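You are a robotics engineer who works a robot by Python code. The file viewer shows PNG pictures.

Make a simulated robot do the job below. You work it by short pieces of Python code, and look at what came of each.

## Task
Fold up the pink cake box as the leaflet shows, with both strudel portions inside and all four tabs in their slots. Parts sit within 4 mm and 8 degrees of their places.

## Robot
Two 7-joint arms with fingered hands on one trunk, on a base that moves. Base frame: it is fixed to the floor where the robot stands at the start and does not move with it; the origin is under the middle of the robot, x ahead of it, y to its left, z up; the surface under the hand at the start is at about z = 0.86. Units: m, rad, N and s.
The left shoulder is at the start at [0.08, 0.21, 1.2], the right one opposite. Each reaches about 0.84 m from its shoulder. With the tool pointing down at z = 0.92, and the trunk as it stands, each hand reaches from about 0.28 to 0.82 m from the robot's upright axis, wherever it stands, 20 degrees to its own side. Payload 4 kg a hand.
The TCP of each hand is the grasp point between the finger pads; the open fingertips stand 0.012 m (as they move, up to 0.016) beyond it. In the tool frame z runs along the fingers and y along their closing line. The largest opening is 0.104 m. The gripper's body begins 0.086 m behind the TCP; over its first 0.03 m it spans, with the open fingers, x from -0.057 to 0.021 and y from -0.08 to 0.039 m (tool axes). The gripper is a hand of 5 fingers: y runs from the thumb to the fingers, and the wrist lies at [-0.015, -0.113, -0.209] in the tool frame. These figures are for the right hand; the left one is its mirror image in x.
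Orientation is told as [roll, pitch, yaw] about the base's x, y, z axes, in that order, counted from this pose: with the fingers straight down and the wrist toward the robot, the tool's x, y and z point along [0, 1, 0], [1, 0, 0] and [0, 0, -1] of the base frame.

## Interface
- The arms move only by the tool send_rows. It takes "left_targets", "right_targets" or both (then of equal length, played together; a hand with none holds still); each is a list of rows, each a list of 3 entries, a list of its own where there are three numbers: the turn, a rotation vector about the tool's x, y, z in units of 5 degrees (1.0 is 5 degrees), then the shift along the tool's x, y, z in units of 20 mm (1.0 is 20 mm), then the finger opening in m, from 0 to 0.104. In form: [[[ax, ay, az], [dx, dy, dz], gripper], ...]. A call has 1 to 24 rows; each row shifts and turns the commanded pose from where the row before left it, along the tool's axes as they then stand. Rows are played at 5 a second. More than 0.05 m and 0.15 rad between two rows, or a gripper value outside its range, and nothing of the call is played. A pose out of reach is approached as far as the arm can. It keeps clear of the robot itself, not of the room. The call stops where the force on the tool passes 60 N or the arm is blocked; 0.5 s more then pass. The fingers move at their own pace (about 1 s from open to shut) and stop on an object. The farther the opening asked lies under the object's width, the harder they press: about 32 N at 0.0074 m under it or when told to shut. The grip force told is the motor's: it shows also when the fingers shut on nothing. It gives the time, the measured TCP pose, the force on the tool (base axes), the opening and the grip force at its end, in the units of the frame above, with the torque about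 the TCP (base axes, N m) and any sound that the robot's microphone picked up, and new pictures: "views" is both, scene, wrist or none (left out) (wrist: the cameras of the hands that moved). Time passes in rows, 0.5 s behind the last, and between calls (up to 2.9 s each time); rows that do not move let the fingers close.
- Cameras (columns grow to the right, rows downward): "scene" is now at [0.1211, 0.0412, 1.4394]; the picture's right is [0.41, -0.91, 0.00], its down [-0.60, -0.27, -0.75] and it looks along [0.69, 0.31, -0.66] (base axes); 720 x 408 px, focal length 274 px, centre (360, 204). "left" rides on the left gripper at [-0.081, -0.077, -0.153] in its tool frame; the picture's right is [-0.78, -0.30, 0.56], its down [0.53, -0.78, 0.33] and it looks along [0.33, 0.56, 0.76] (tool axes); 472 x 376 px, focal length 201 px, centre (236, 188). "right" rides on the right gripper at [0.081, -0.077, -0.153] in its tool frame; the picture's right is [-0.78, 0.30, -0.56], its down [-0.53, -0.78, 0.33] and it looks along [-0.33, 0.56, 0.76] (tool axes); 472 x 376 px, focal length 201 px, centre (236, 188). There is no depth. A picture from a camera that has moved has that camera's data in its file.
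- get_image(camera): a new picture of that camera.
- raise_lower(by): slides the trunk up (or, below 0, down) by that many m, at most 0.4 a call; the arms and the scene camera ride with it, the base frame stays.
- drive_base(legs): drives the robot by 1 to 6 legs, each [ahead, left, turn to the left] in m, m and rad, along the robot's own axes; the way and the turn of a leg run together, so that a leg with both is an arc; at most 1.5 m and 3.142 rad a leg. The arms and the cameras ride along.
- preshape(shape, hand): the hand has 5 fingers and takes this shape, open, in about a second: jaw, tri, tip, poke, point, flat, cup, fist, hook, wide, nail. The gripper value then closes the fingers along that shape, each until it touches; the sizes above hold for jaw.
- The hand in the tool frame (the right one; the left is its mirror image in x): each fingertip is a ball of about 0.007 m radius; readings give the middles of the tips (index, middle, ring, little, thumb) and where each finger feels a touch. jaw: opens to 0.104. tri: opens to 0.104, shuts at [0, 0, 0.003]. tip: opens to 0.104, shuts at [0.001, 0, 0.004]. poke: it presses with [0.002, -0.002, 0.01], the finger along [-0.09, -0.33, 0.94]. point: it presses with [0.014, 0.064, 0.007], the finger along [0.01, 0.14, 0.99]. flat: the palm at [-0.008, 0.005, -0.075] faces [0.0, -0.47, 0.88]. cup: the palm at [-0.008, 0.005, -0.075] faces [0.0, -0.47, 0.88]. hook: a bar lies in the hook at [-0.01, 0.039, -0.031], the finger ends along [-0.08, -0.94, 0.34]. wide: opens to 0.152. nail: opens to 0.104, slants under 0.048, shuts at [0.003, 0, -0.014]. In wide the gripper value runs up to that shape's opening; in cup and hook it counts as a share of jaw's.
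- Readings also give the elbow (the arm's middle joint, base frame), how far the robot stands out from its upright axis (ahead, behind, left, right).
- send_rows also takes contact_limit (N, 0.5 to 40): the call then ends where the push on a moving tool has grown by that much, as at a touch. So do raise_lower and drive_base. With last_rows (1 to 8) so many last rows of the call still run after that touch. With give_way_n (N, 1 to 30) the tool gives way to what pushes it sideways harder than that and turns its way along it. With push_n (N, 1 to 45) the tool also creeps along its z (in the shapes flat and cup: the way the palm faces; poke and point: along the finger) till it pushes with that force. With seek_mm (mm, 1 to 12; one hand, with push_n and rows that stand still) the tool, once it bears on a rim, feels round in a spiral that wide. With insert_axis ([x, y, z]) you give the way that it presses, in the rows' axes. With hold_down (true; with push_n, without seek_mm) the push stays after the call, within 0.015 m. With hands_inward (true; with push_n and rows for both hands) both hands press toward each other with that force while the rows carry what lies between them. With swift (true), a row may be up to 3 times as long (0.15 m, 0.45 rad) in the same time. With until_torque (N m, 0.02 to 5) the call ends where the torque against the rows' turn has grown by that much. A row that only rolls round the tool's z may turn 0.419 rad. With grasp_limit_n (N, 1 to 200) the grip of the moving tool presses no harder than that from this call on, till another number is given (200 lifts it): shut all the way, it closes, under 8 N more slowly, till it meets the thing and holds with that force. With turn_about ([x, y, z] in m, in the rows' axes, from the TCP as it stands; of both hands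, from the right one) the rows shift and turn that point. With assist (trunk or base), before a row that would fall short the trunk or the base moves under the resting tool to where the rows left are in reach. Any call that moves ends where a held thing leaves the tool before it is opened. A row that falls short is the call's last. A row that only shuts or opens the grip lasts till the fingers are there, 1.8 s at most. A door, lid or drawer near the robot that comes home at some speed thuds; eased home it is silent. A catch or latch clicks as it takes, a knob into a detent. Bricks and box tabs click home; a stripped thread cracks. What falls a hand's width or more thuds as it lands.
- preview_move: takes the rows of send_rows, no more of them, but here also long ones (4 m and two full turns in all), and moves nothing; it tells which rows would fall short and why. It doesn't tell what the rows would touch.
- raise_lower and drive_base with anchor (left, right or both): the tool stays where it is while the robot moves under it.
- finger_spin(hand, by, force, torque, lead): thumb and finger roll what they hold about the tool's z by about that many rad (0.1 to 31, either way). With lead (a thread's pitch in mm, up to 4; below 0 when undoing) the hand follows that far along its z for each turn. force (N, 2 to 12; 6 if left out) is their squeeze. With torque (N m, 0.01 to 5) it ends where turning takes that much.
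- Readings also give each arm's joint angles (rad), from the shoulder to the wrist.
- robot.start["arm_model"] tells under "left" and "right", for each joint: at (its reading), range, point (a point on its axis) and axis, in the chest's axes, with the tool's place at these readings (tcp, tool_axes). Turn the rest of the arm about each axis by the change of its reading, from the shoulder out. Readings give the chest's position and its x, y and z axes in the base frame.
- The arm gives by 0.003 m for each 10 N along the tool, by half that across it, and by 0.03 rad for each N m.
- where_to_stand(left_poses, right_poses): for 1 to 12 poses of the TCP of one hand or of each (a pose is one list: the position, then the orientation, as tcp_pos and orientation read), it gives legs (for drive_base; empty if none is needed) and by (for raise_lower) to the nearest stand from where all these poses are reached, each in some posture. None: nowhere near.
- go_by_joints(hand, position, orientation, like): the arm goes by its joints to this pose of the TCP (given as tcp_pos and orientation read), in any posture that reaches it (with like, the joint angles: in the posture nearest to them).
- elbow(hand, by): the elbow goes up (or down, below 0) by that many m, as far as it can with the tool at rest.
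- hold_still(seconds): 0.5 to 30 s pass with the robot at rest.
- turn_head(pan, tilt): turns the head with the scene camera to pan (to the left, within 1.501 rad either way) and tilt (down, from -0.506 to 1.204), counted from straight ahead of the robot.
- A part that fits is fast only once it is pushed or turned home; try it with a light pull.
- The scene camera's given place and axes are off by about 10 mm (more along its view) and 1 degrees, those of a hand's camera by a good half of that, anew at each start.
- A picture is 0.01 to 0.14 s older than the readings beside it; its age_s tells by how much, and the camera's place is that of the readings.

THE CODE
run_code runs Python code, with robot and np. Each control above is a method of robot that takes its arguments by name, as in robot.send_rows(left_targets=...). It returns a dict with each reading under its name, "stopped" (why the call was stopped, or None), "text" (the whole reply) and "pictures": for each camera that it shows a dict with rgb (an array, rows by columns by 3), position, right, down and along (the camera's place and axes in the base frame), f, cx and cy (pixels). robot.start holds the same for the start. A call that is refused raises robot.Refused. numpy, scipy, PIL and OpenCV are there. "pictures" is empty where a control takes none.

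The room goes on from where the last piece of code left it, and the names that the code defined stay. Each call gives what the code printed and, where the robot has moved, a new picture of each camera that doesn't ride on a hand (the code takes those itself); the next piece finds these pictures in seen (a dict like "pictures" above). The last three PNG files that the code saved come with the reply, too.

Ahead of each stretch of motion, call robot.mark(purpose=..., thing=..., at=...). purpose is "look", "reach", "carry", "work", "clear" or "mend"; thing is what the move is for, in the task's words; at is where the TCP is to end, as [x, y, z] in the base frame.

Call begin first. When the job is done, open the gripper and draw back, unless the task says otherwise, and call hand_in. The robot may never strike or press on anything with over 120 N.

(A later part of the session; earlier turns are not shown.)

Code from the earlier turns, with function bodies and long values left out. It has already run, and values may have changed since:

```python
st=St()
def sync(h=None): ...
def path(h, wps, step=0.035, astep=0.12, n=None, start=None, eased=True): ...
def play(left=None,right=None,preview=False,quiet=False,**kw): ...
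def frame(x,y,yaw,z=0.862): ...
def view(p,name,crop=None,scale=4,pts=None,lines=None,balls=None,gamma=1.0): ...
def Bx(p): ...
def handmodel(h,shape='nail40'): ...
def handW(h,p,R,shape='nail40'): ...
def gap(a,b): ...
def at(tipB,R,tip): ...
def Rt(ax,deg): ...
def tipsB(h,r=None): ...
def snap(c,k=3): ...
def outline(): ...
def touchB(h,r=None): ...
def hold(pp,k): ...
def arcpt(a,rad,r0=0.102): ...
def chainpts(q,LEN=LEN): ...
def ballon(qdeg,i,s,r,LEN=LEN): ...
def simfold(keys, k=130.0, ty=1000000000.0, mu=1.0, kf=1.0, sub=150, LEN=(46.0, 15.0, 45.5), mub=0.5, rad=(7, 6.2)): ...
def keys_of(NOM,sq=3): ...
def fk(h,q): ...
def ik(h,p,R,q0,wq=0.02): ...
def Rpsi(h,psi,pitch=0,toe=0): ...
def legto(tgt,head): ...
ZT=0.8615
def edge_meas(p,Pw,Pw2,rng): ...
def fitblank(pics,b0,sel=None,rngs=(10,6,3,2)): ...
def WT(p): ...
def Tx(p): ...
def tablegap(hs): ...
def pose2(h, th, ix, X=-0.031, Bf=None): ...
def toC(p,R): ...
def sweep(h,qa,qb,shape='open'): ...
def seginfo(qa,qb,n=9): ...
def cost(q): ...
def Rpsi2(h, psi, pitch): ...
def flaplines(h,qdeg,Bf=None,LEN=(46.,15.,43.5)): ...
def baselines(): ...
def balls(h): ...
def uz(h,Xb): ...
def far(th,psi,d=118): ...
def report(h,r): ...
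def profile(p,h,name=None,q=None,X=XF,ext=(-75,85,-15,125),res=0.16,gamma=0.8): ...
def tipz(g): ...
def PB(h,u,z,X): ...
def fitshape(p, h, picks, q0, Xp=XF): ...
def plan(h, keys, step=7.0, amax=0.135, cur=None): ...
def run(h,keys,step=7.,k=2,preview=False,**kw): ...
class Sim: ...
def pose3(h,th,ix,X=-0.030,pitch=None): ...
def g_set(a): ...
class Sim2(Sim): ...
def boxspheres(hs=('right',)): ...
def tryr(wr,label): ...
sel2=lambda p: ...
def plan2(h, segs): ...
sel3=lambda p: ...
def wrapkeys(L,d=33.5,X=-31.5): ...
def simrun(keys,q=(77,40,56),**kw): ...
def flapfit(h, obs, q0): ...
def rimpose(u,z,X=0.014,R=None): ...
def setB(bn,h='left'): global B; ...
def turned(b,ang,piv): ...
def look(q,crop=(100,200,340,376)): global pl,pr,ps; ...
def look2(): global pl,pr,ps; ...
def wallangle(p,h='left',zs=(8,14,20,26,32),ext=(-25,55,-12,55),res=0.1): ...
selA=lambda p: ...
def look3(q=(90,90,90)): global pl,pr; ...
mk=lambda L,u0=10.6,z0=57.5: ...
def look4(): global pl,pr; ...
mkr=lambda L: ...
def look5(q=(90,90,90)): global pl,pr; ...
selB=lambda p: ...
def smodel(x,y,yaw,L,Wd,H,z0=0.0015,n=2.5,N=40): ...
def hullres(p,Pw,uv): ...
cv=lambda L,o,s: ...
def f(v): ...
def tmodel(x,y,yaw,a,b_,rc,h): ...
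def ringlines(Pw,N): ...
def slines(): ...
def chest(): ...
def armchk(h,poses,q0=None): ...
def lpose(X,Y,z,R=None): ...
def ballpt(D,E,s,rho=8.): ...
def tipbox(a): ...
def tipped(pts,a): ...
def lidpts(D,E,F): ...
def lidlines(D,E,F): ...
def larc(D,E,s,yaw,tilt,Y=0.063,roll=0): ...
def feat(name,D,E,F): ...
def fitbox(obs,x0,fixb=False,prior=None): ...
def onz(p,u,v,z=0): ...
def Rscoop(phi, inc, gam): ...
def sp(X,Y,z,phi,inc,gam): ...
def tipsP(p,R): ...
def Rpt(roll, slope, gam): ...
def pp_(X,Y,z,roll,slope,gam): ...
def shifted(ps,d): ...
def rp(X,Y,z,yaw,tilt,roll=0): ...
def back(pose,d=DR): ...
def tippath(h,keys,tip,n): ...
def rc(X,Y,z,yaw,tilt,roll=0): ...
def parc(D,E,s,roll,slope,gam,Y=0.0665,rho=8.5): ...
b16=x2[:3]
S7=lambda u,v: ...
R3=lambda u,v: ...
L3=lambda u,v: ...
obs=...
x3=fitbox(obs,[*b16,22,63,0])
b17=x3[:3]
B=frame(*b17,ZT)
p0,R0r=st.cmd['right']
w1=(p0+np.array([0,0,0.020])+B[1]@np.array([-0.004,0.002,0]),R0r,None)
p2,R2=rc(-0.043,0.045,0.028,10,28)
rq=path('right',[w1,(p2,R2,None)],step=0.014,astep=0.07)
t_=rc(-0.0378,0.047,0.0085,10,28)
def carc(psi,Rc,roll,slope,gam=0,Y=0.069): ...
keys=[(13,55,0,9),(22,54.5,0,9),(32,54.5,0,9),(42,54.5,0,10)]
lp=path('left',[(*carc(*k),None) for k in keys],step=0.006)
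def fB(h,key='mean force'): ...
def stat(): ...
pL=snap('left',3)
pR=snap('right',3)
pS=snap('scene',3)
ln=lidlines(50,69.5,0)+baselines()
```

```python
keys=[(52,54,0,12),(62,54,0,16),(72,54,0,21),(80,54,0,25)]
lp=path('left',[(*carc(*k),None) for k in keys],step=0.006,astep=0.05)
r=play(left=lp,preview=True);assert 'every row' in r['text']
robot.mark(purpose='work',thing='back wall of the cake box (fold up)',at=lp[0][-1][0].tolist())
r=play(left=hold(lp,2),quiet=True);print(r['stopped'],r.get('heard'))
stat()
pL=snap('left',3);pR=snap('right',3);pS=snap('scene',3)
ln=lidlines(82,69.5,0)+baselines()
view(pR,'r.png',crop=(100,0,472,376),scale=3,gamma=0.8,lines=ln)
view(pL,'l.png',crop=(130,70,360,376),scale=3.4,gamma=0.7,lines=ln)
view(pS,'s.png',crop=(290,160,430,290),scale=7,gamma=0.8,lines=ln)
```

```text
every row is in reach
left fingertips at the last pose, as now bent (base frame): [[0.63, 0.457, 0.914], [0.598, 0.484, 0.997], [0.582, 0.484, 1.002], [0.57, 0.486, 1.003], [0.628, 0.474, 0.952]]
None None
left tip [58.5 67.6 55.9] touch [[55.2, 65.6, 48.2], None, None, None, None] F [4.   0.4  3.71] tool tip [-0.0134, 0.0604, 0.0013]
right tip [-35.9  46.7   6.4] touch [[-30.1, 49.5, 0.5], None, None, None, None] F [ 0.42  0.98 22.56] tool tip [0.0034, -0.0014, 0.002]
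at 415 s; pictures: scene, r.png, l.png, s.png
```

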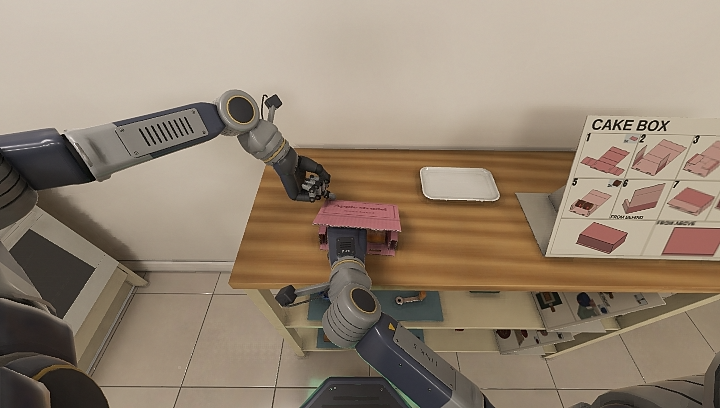

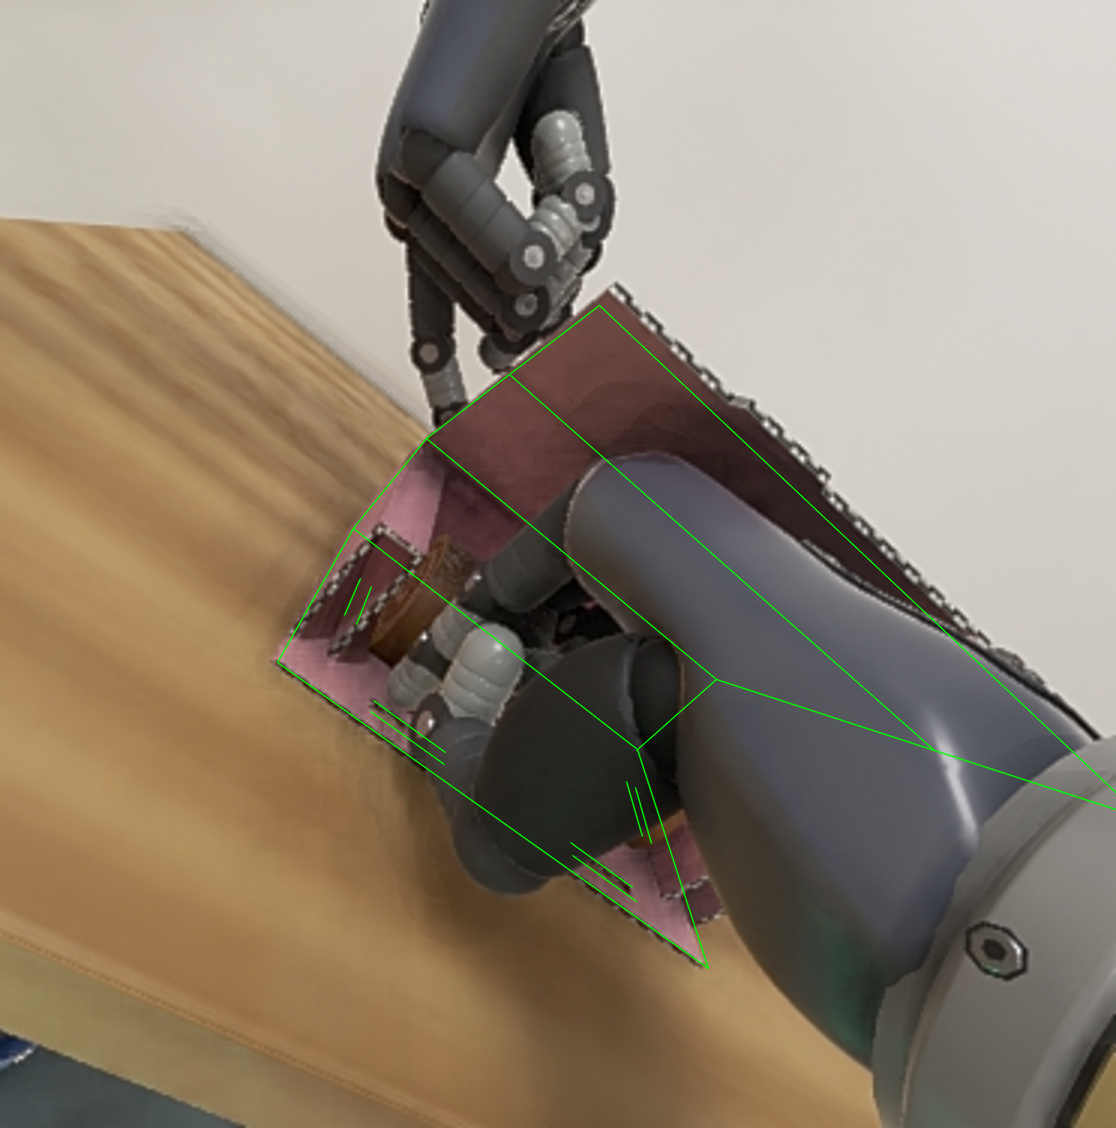

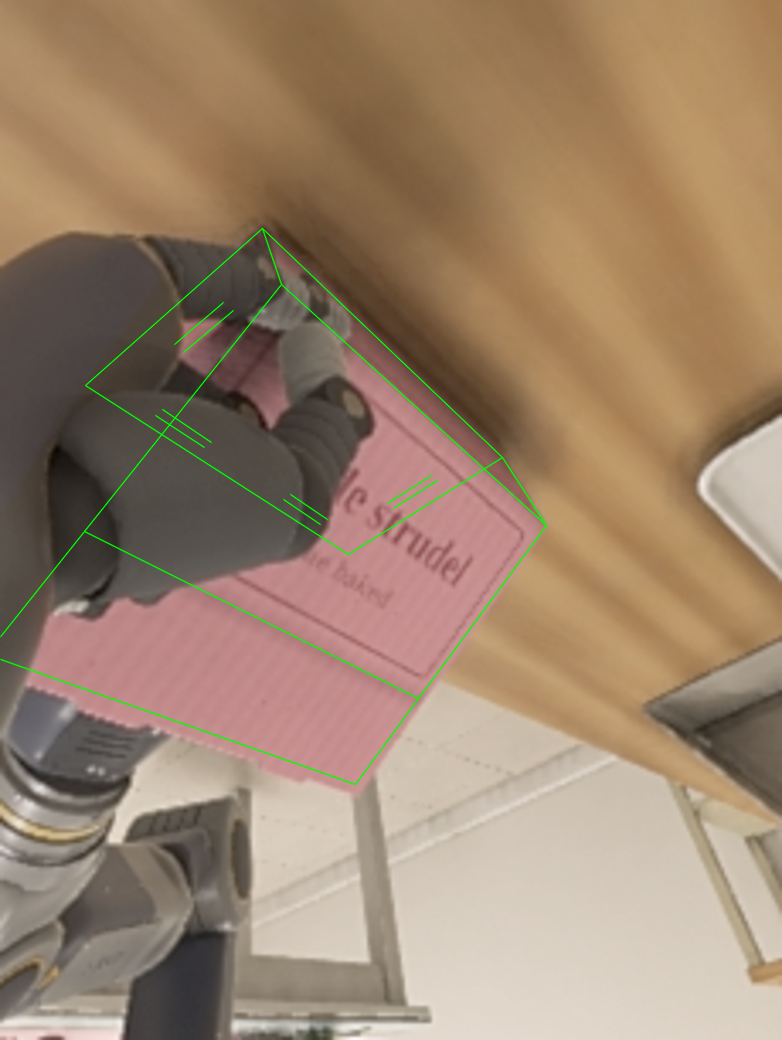

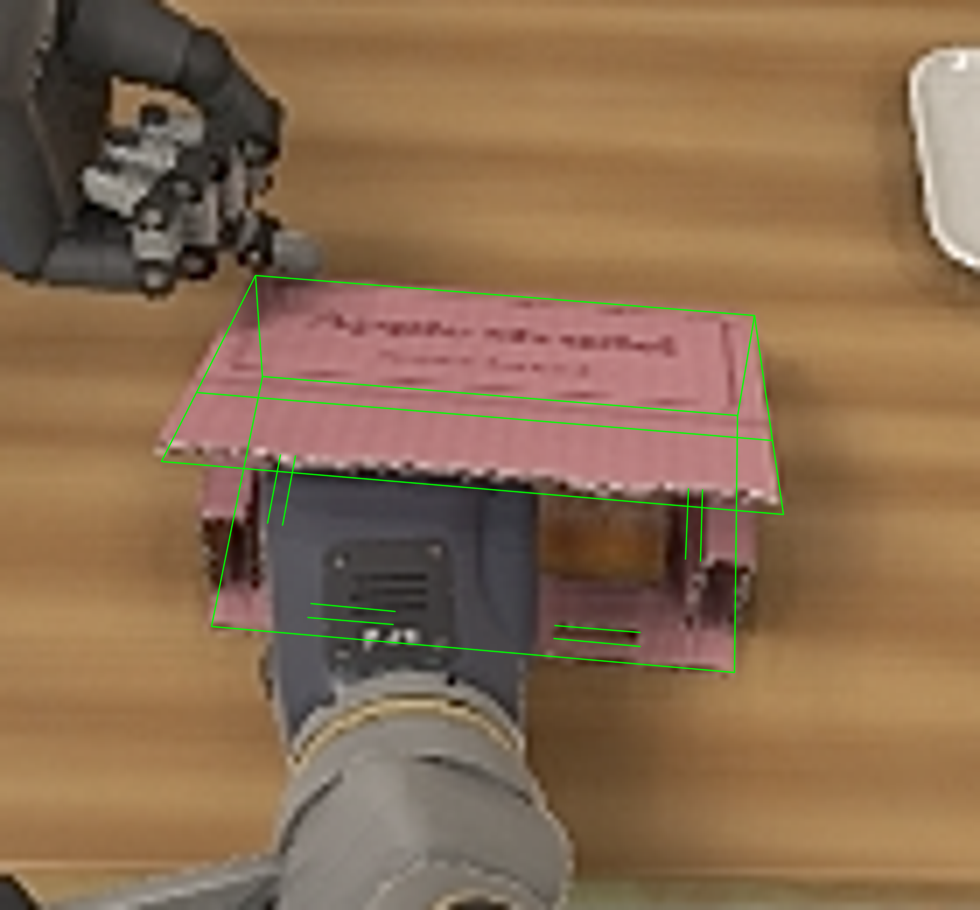

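```python
K=[(0.0525,0.0695,0.0518,0,27,0),(0.0490,0.0705,0.0495,0,29,0),(0.0470,0.0720,0.0455,0,30,0)]
lp=path('left',[(*pp_(*k),None) for k in K],step=0.003,astep=0.03)
r=play(left=lp,preview=True);assert 'every row' in r['text']
robot.mark(purpose='work',thing='back wall and lid of the cake box (upright, hold down)',at=lp[0][-1][0].tolist())
r=play(left=hold(lp,2),quiet=True);print(r['stopped'],r.get('heard'))
stat()
pL=snap('left',3);pR=snap('right',3);pS=snap('scene',3)
ln=lidlines(90,62,0)+baselines()
view(pR,'r.png',crop=(150,60,400,330),scale=4,gamma=0.8,lines=ln)
view(pL,'l.png',crop=(130,100,360,340),scale=4,gamma=0.7,lines=ln)
view(pS,'s.png',crop=(290,160,430,290),scale=7,gamma=0.8,lines=ln)
```

```text
every row is in reach
left fingertips at the last pose, as now bent (base frame): [[0.619, 0.456, 0.908], [0.59, 0.478, 0.993], [0.575, 0.477, 0.997], [0.562, 0.479, 0.999], [0.619, 0.472, 0.946]]
None None
left tip [48.3 67.2 56.6] touch [[45.6, 64.7, 50.8], None, None, None, None] F [ 4.81 -0.06 11.94] tool tip [-0.0135, 0.0573, 0.002]
right tip [-37.9  46.7   5. ] touch [[-33.3, 49.5, 0.3], [-39.1, 30.4, 100.1], None, None, None] F [ 0.86  1.05 21.75] tool tip [0.0031, -0.0031, 0.0022]
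at 417 s; pictures: scene, r.png, l.png, s.png
```

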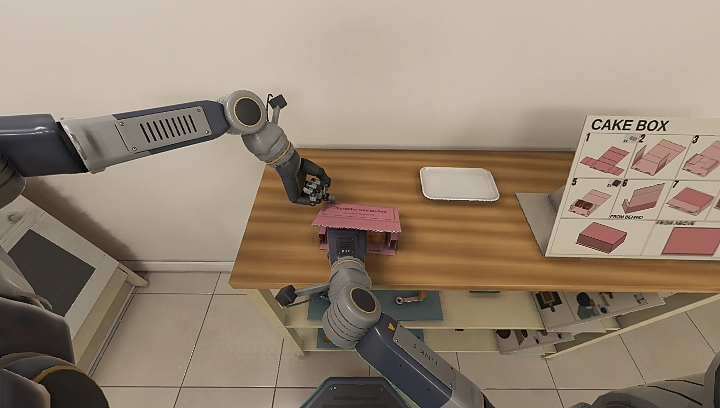

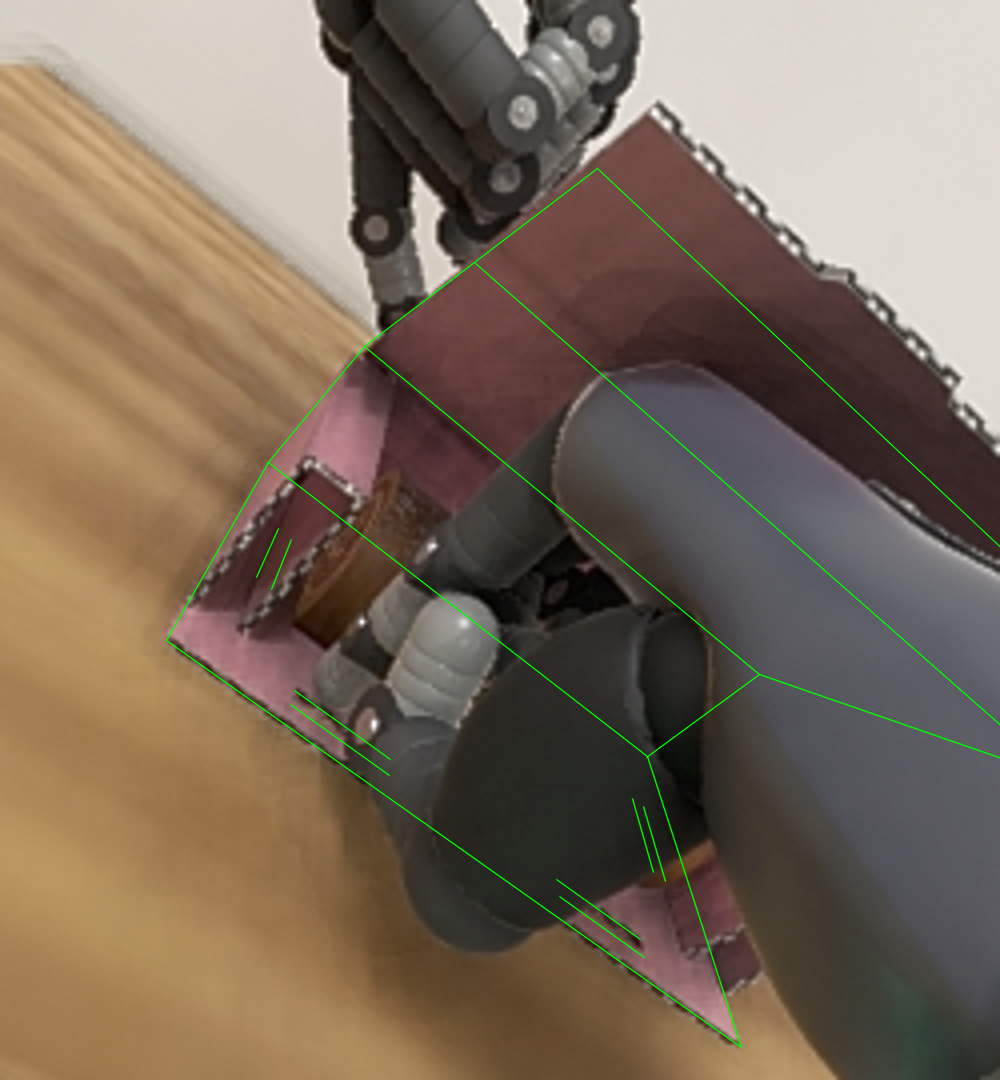

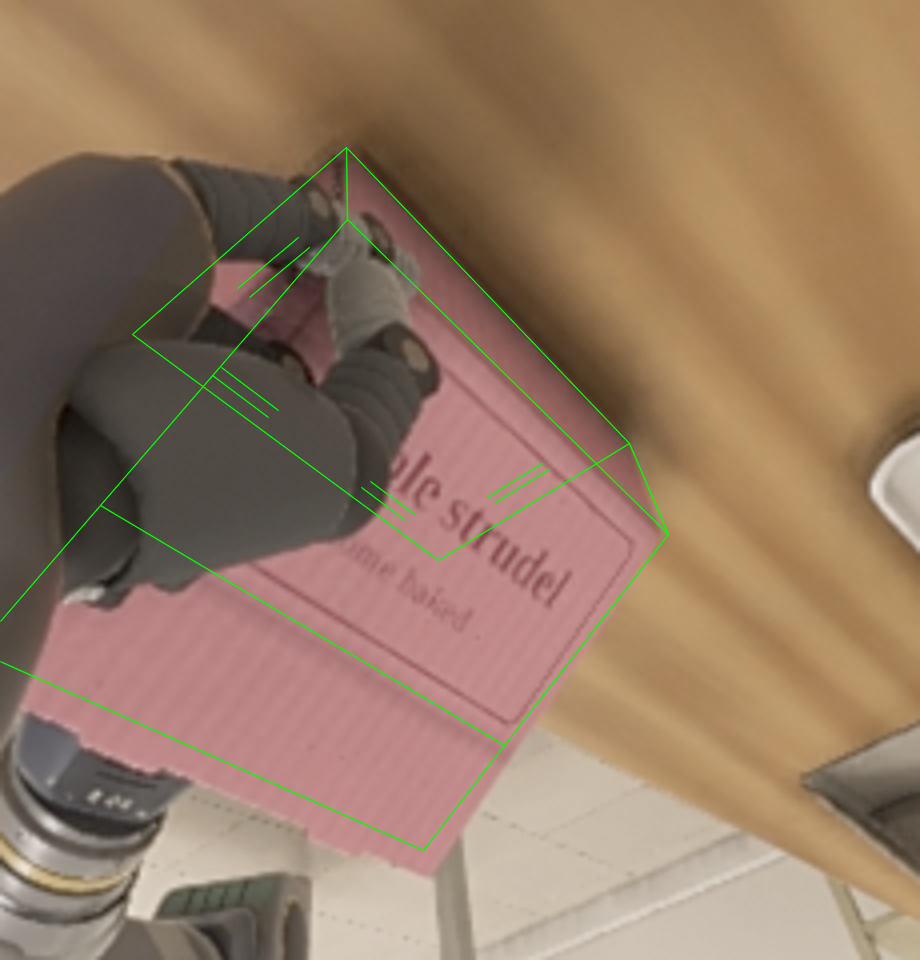

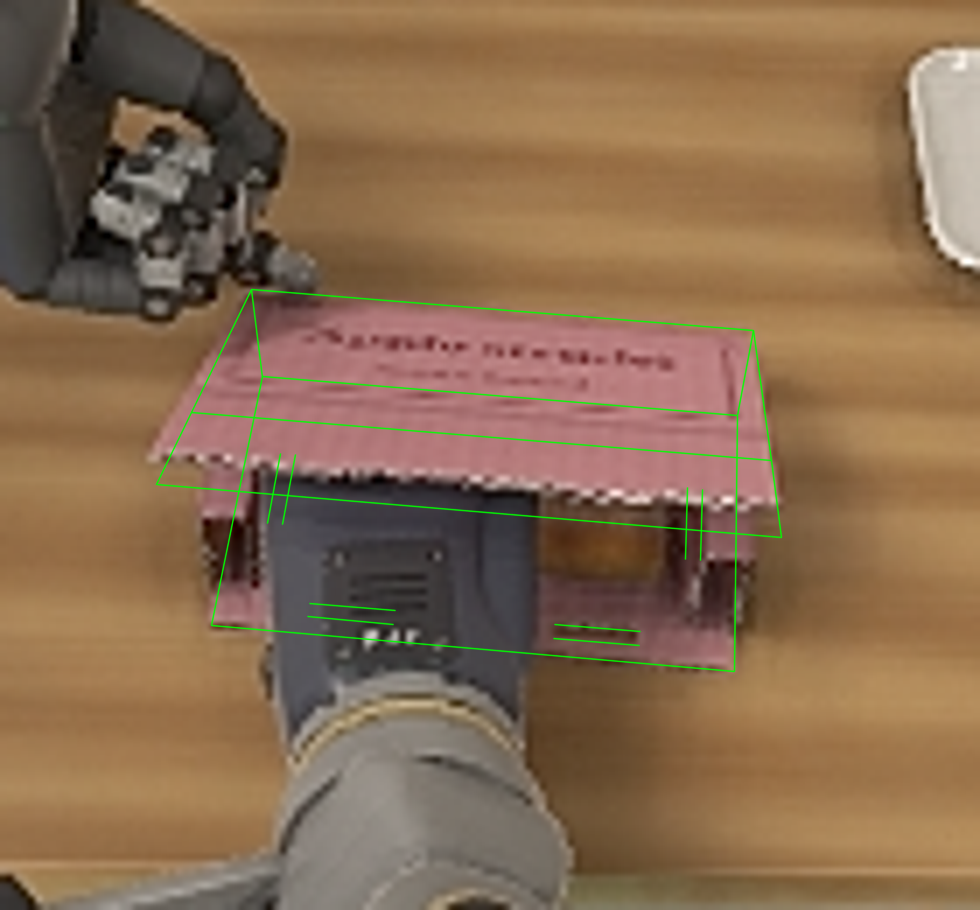

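```python
sync('right');p0,R0r=st.cmd['right']
robot.mark(purpose='clear',thing='cake box floor (take the holding finger out)',at=(p0+np.array([0,0,0.006])+B[1]@np.array([-0.012,0,0])).tolist())
lp=path('left',[(*pp_(0.0470,0.0727,0.0428,0,30,0),None)],n=2)
rq=([(p0+np.array([0,0,dz])+B[1]@np.array([dx,0,0]),R0r) for dx,dz in ((0,0.002),(0,0.007),(-0.001,0.013),(-0.005,0.017),(-0.012,0.018))],[st.grip['right']]*5)
r=play(left=lp,right=hold(rq,2),quiet=True);print(r['stopped'],r.get('heard'));sync('right')
stat()
pR=snap('right',3);pS=snap('scene',3)
view(pR,'r.png',crop=(150,60,400,330),scale=4,gamma=0.8,lines=ln)
view(pS,'s.png',crop=(290,160,430,290),scale=7,gamma=0.8,lines=ln)
PKC=np.array([0.0028,0.002,0.0035])
K=[(-0.085,0.046,0.016,14,26),(-0.118,0.046,0.035,18,22),(-0.124,0.046,0.085,20,20),(-0.108,0.047,0.118,20,20),(-0.080,0.048,0.116,20,20)]
rq=path('right',[(*rc(*k),None) for k in K],step=0.025)
r=play(right=rq,preview=True)
armchk('right',[rc(*k) for k in K]+[rc(-0.088,0.048,0.057,20,25),rc(-0.08,0.048,0.028,20,37),rc(-0.055,0.048,0.015,18,47)])
```

```text
None None
left tip [48.6 68.  56. ] touch [[45.3, 65.8, 48.8], None, None, None, None] F [ 2.14 -1.63 24.71] tool tip [-0.0129, 0.0573, 0.0029]
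right tip [-46.1  47.    9.8] touch None F [-0.25  0.12 -0.2 ] tool tip [0.0026, -0.0007, 0.0033]
every row is in reach
right fingertips at the last pose, as now bent (base frame): [[0.503, 0.397, 0.977], [0.494, 0.376, 1.023], [0.498, 0.36, 1.03], [0.503, 0.347, 1.036], [0.486, 0.39, 1.018]]
[-0.2  -0.08 -0.83  1.96 -0.89 -1.15  0.9 ] 0.0 leaf 0.409 elbow [-0.31 -0.23  0.04] wrist [-0.1   0.01  0.12]
[-0.22 -0.08 -0.87  2.08 -0.8  -1.28  0.77] 0.0 leaf 0.408 elbow [-0.31 -0.23  0.04] wrist [-0.12  0.01  0.15]
[-0.29  0.12 -0.87  2.18 -0.65 -1.56  0.69] 0.0 leaf 0.363 elbow [-0.25 -0.22  0.04] wrist [-0.12  0.    0.21]
[-0.33  0.3  -0.81  2.2  -0.53 -1.7   0.66] 0.0 leaf 0.336 elbow [-0.2  -0.2   0.05] wrist [-0.11  0.    0.24]
[-0.27  0.33 -0.76  2.15 -0.45 -1.63  0.63] 0.0 leaf 0.33 elbow [-0.19 -0.2   0.05] wrist [-0.08  0.    0.24]
[-0.27 -0.02 -0.75  2.09 -0.7  -1.23  0.68] 0.001 leaf 0.394 elbow [-0.29 -0.23  0.04] wrist [-0.1   0.    0.17]
[-0.31 -0.24 -0.64  1.96 -1.08 -0.79  0.97] 0.001 leaf 0.432 elbow [-0.36 -0.25  0.05] wrist [-0.11 -0.01  0.11]
[-0.35 -0.25 -0.55  1.8  -1.5  -0.67  1.41] 0.001 leaf 0.425 elbow [-0.36 -0.25  0.05] wrist [-0.1  -0.01  0.07]
at 420 s; pictures: scene, r.png, s.png
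```

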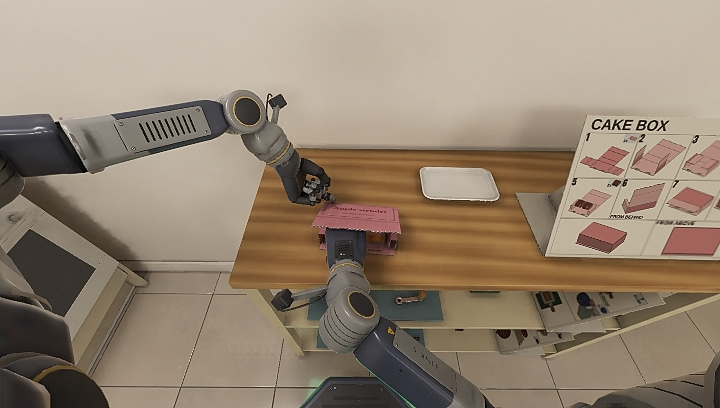

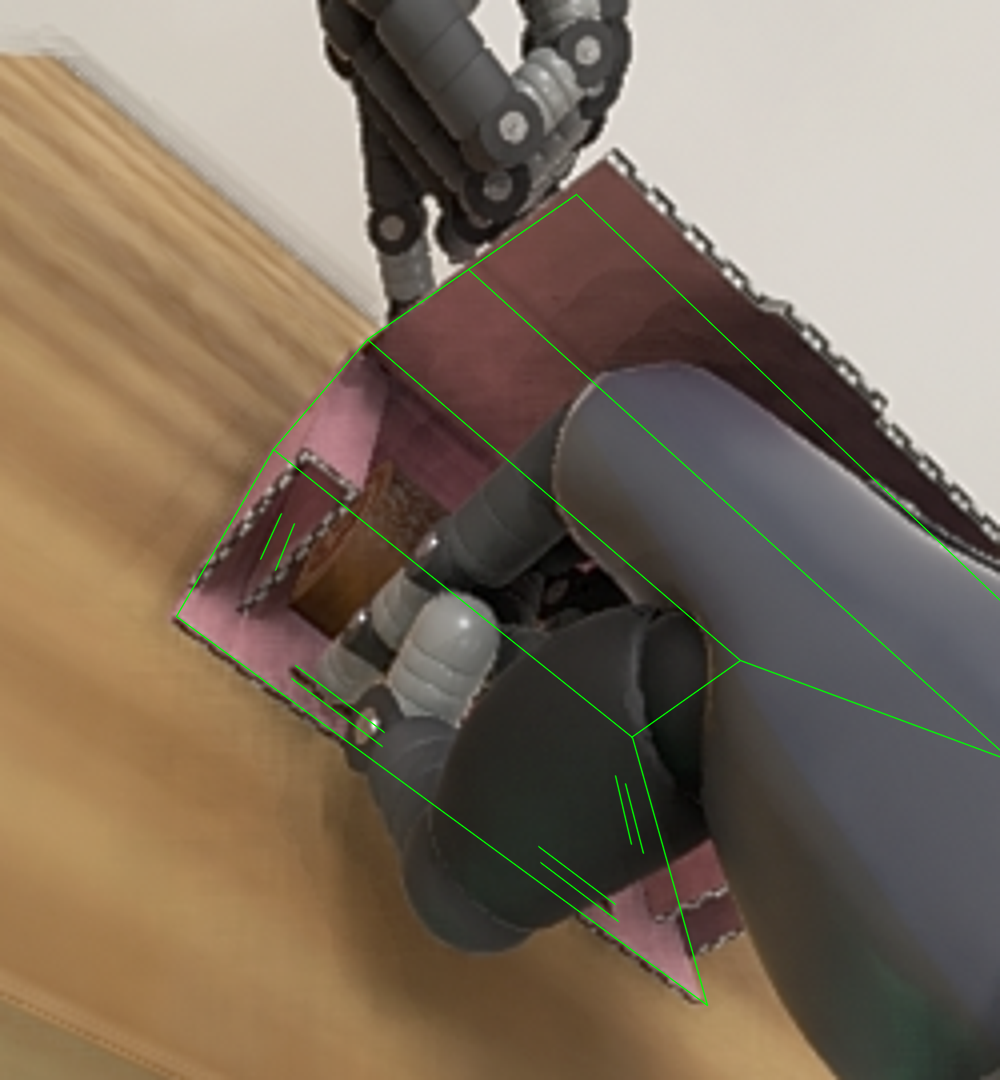

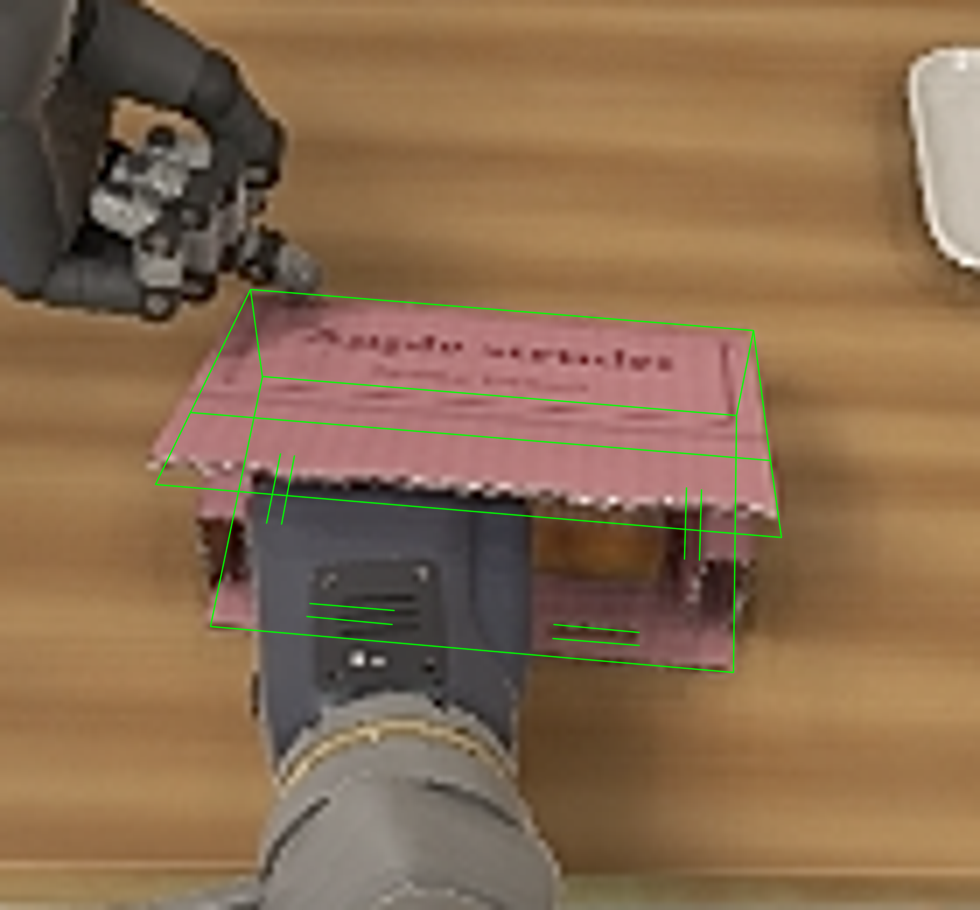

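```python
K=[(-0.085,0.046,0.014,14,27),(-0.120,0.046,0.026,18,25),(-0.130,0.046,0.055,20,22),(-0.127,0.046,0.095,20,20)]
rq=path('right',[(*rc(*k),None) for k in K],step=0.02)
lp=path('left',[(*pp_(0.0466,0.0724,0.0445,0,30,0),None)],n=2)
r=play(right=rq,preview=True);assert 'every row' in r['text']
robot.mark(purpose='reach',thing='front flap of the cake box',at=rq[0][-1][0].tolist())
r=play(left=lp,right=rq,quiet=True);print(r['stopped'],r.get('heard'))
stat()
pL=snap('left',3);pR=snap('right',3);pS=snap('scene',3)
ln=lidlines(90,66,0)+baselines()
view(pR,'r.png',crop=(100,60,400,330),scale=3.6,gamma=0.8,lines=ln)
view(pL,'l.png',crop=(130,100,360,340),scale=4,gamma=0.7,lines=ln)
view(pS,'s.png',crop=(290,160,430,290),scale=7,gamma=0.8,lines=ln)
```

```text
every row is in reach
right fingertips at the last pose, as now bent (base frame): [[0.458, 0.382, 0.956], [0.449, 0.362, 1.002], [0.454, 0.345, 1.009], [0.458, 0.332, 1.015], [0.442, 0.375, 0.997]]
None None
left tip [47.2 68.8 57. ] touch [[44.2, 66.0, 49.8], None, None, None, None] F [ 3.03 -1.05 16.7 ] tool tip [-0.0122, 0.0579, 0.0018]
right tip [-128.9   44.3   94.6] touch None F [-0.52  0.35  0.5 ] tool tip [0.0026, -0.0007, 0.0033]
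at 422 s; pictures: scene, r.png, l.png, s.png
```

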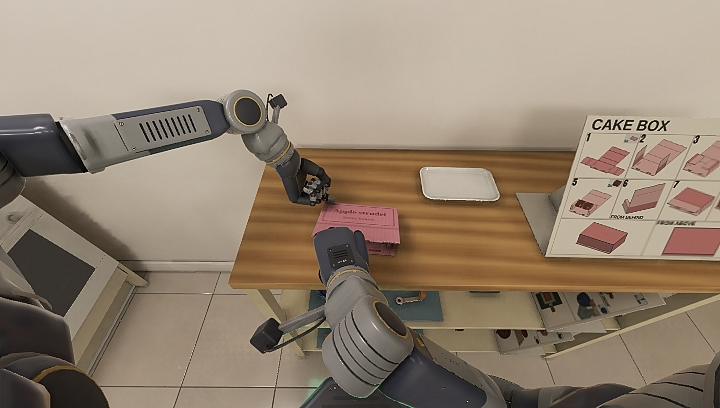

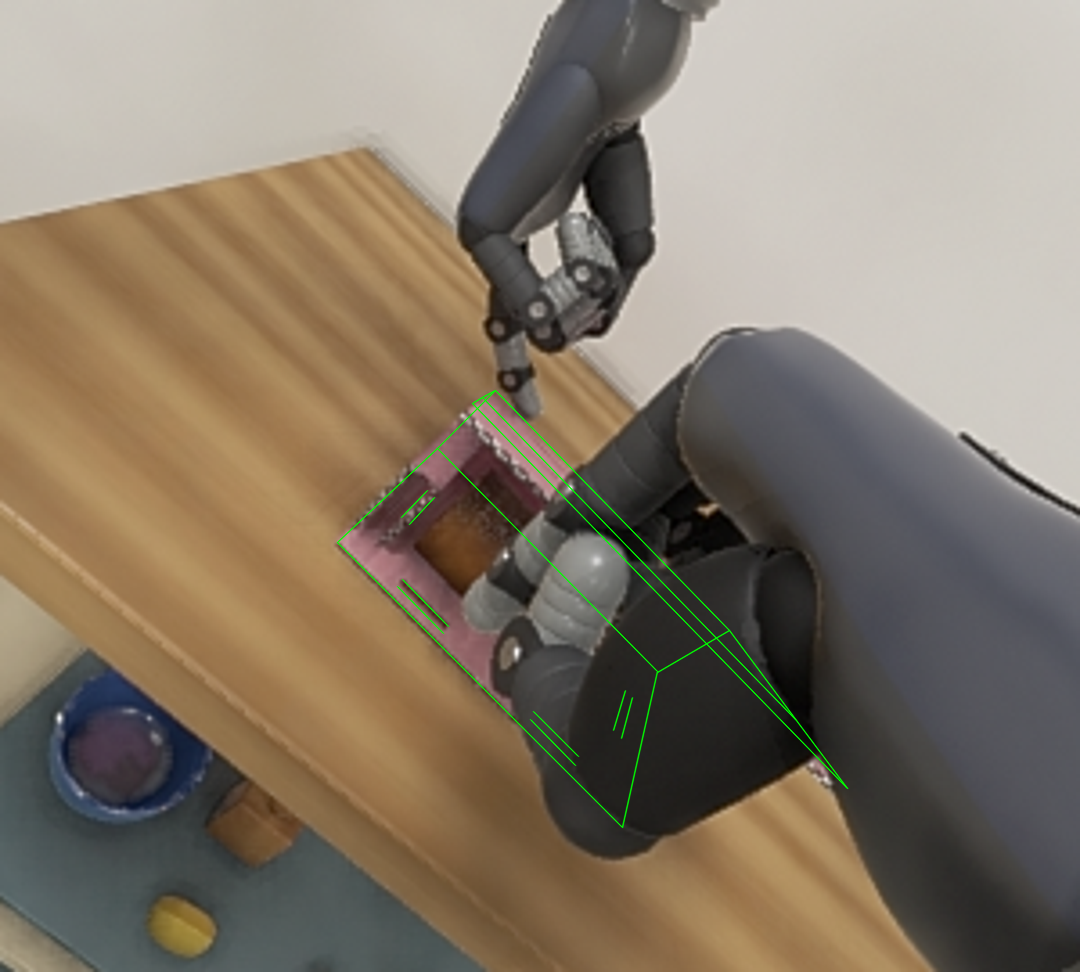

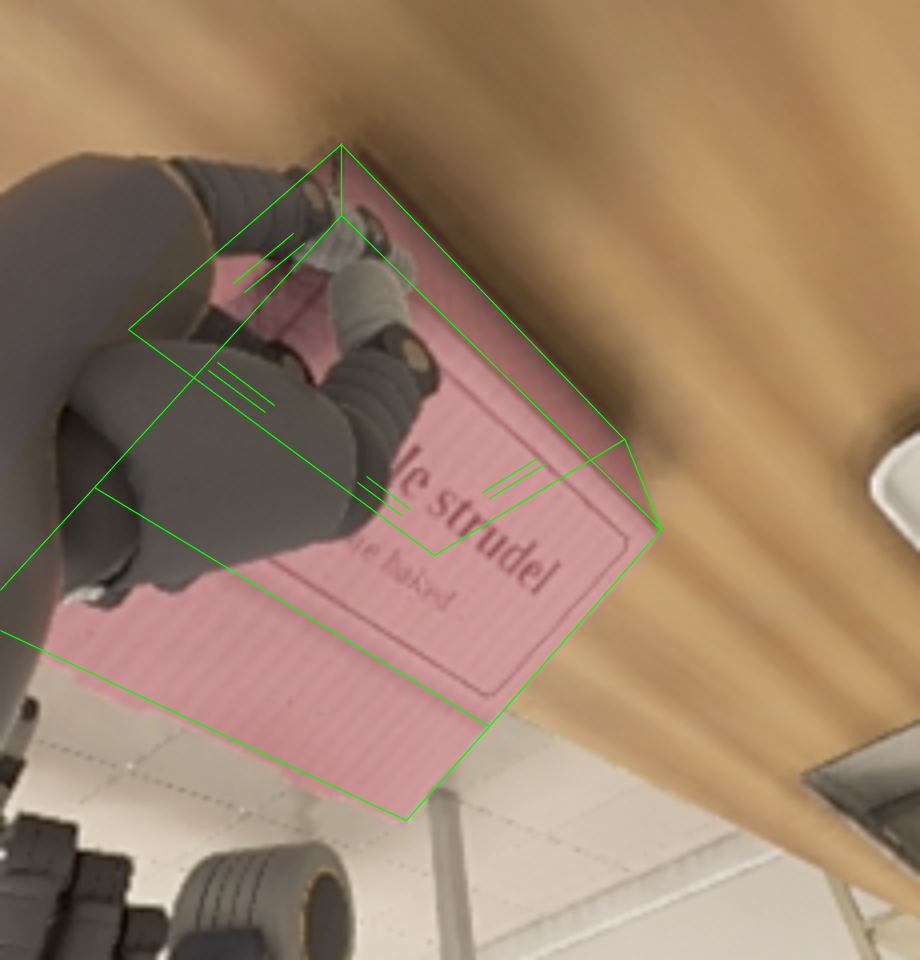

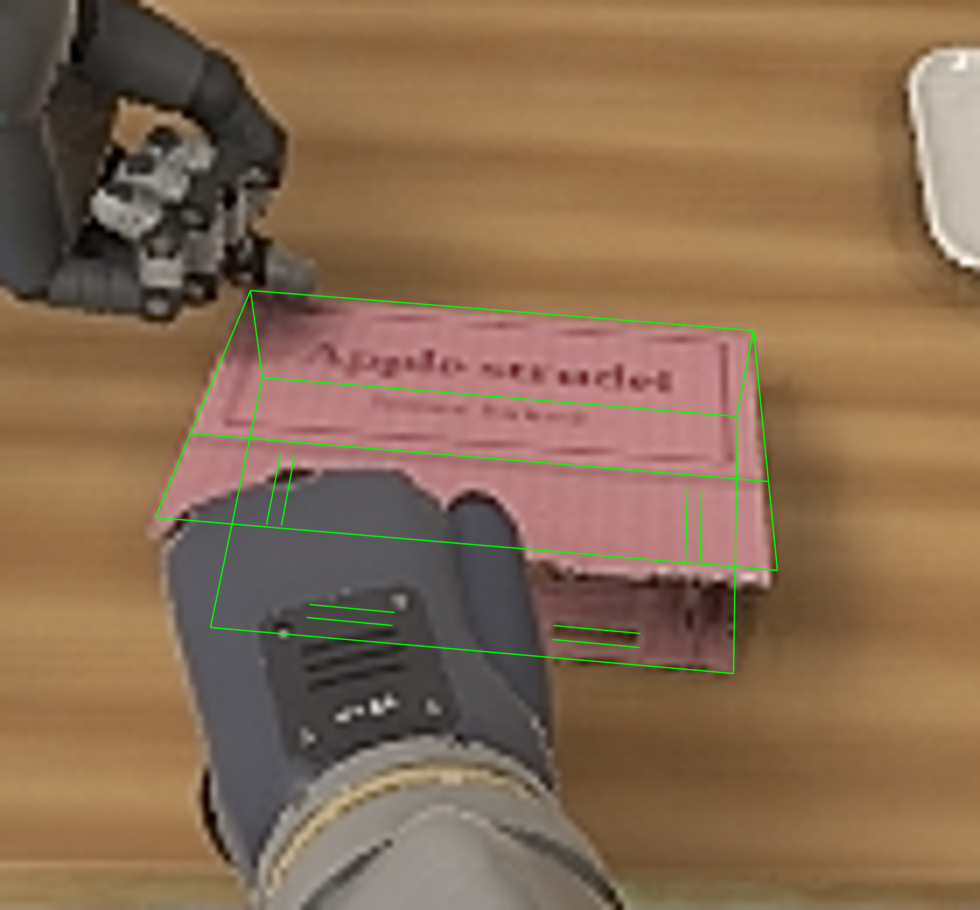

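```python
PKC=np.array([0.0026,0.0005,0.0035])
def farc(a,r_,yaw,tilt,dz=0,dx=0,Y=0.048,rho=9.5):
    a=np.radians(a);return rc((-47-r_*np.cos(a)-rho*np.sin(a)+dx)/1000,Y,(48.5-r_*np.sin(a)+rho*np.cos(a)+dz)/1000,yaw,tilt)
K=[rc(-0.115,0.047,0.116,20,20),rc(-0.092,0.048,0.122,20,20),rc(-0.074,0.048,0.113,20,21),rc(-0.076,0.048,0.098,20,22),rc(-0.0815,0.048,0.081,20,24),farc(0,38,20,26)]
rq=path('right',[(p,R,None) for p,R in K],step=0.014)
rq2=path('right',[(*farc(*k),None) for k in [(15,37.5,20,29),(30,37,19,33),(45,36,18,37),(55,35,18,40)]],step=0.006,start=rq[0][-1])
rq=(rq[0]+rq2[0],rq[1]+rq2[1]);print(len(rq[0]))
r=play(right=rq,preview=True);assert 'every row' in r['text']
robot.mark(purpose='work',thing='lid and front flap of the cake box (fold down)',at=rq[0][-1][0].tolist())
r=play(right=hold(rq,2),quiet=True);print(r['stopped'],r.get('heard'))
stat()
pL=snap('left',3);pR=snap('right',3);pS=snap('scene',3)
ln=lidlines(90,90,52)+baselines()
view(pR,'r.png',crop=(130,100,330,300),scale=5.4,gamma=0.8,lines=ln)
view(pL,'l.png',crop=(100,100,360,340),scale=4,gamma=0.7,lines=ln)
view(pS,'s.png',crop=(290,160,430,290),scale=7,gamma=0.8,lines=ln)
```

```text
19
every row is in reach
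right fingertips at the last pose, as now bent (base frame): [[0.509, 0.399, 0.887], [0.487, 0.371, 0.923], [0.489, 0.354, 0.927], [0.491, 0.34, 0.931], [0.481, 0.386, 0.918]]
None None
left tip [47.6 68.  54.9] touch [[43.6, 64.7, 48.4], None, None, None, None] F [ 1.8  -2.02 18.97] tool tip [-0.0138, 0.0603, 0.0007]
right tip [-77.9  46.4  27.5] touch [[-70.0, 43.0, 23.6], None, None, None, None] F [-2.14 -0.52  3.82] tool tip [0.0025, 0.0, 0.0029]
at 427 s; pictures: scene, r.png, l.png, s.png
```

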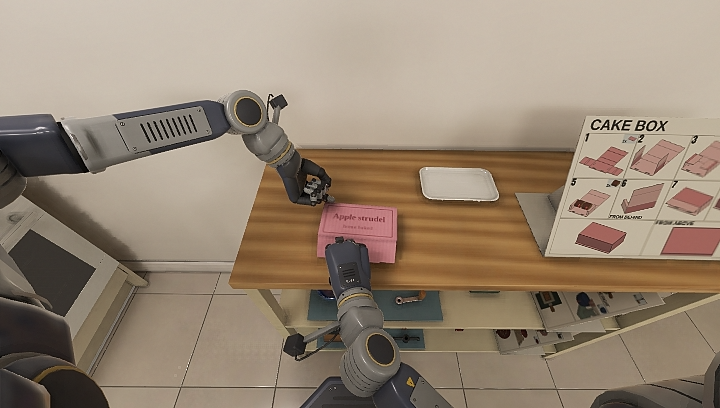

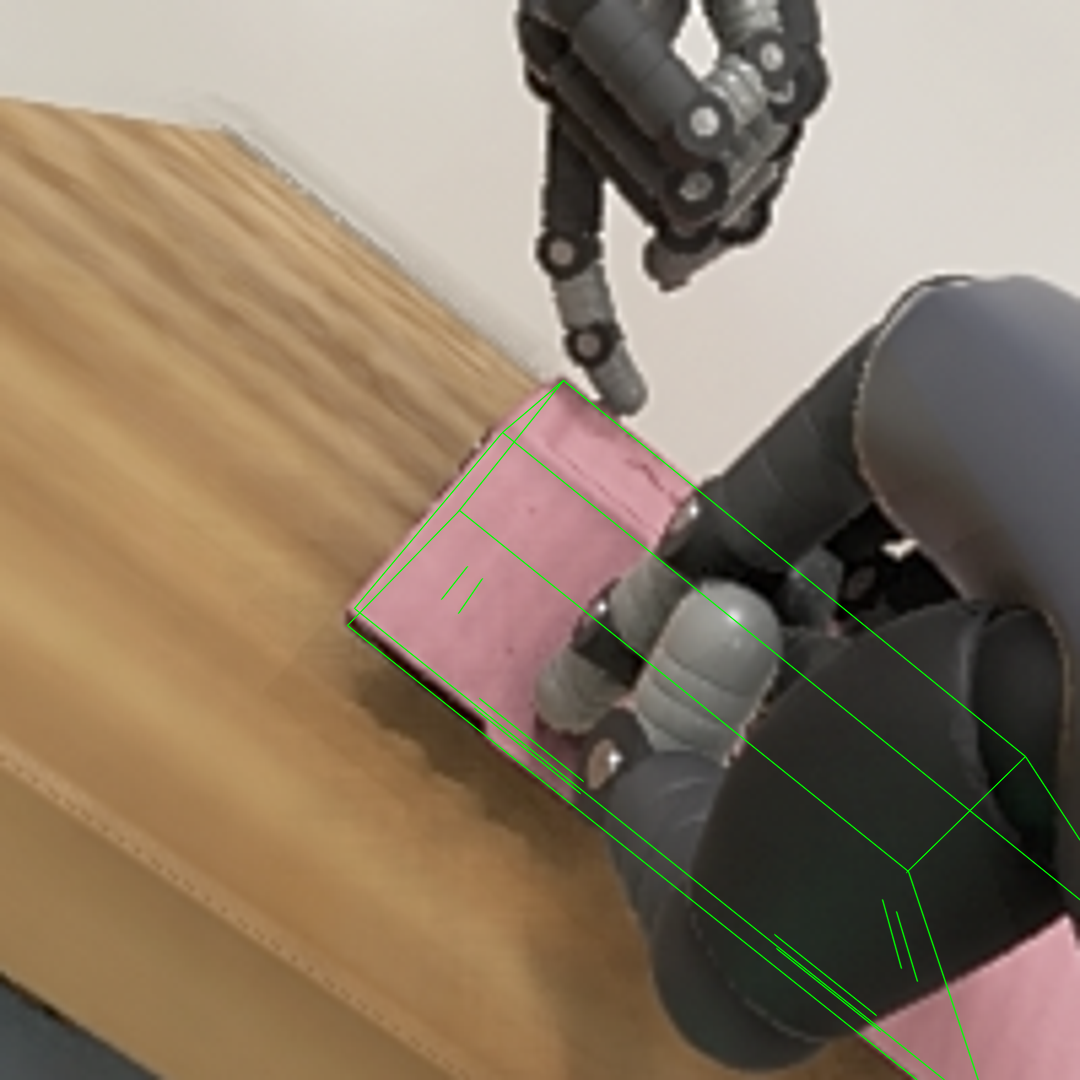

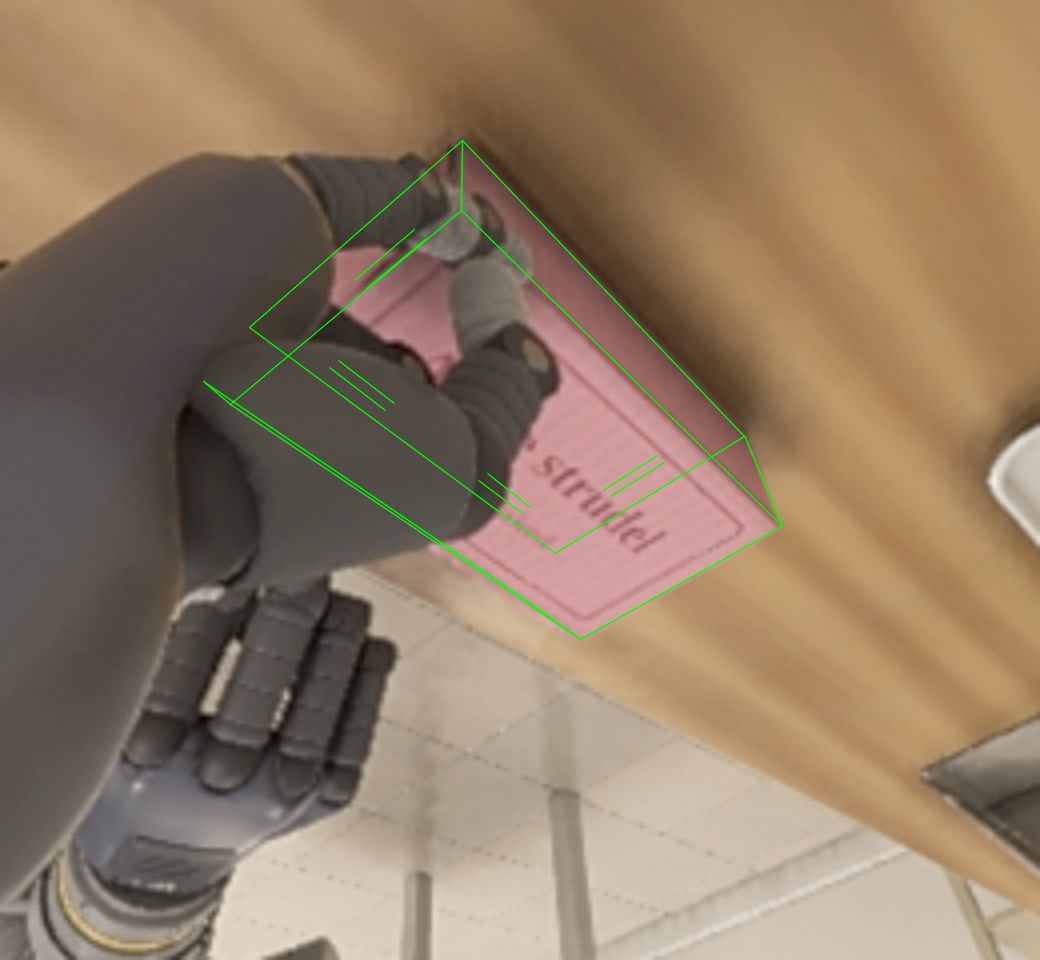

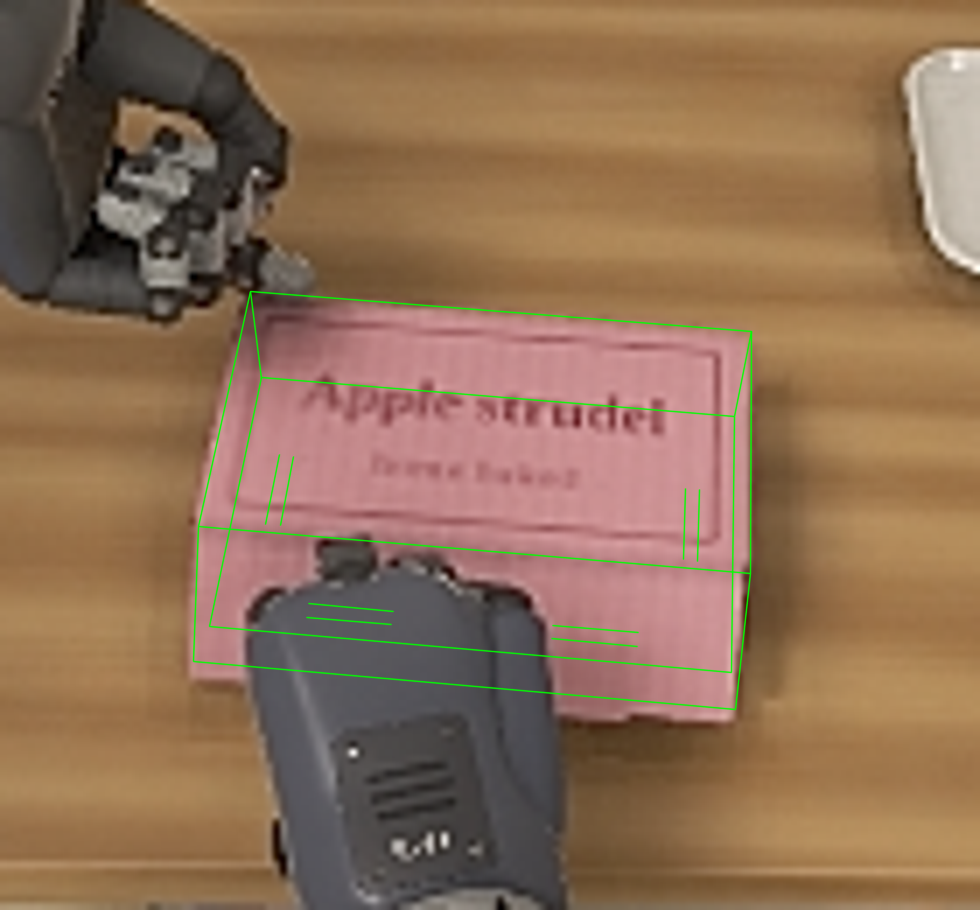

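```python
K=[(-0.0700,0.048,0.0232,17,42),(-0.0650,0.048,0.0222,16,44),(-0.0610,0.048,0.0220,15,45)]
rq=path('right',[(*rc(*k),None) for k in K],step=0.004,astep=0.04)
robot.mark(purpose='work',thing='front flap of the cake box (fold down)',at=rq[0][-1][0].tolist())
r=play(right=hold(rq,2),quiet=True);print(r['stopped'],r.get('heard'))
stat()
pL=snap('left',3);pR=snap('right',5);pS=snap('scene',3)
ln=lidlines(90,89,78)+baselines()
view(pR,'r.png',crop=(175,160,275,260),scale=10,gamma=0.7)
view(pR,'r2.png',crop=(150,140,400,376),scale=4.5,gamma=0.7,lines=ln)
view(pS,'s.png',crop=(290,160,430,290),scale=7,gamma=0.8,lines=ln)
```

```text
None None
left tip [48.5 66.3 56.2] touch [[45.1, 64.7, 48.6], None, None, None, None] F [ 1.84 -2.3  24.09] tool tip [-0.0138, 0.0609, 0.0021]
right tip [-65.7  46.4  20.1] touch [[-57.0, 43.9, 18.5], None, None, None, None] F [-4.13  0.08 -0.28] tool tip [0.0018, -0.0019, 0.0028]
at 429 s; pictures: scene, r.png, r2.png, s.png
```

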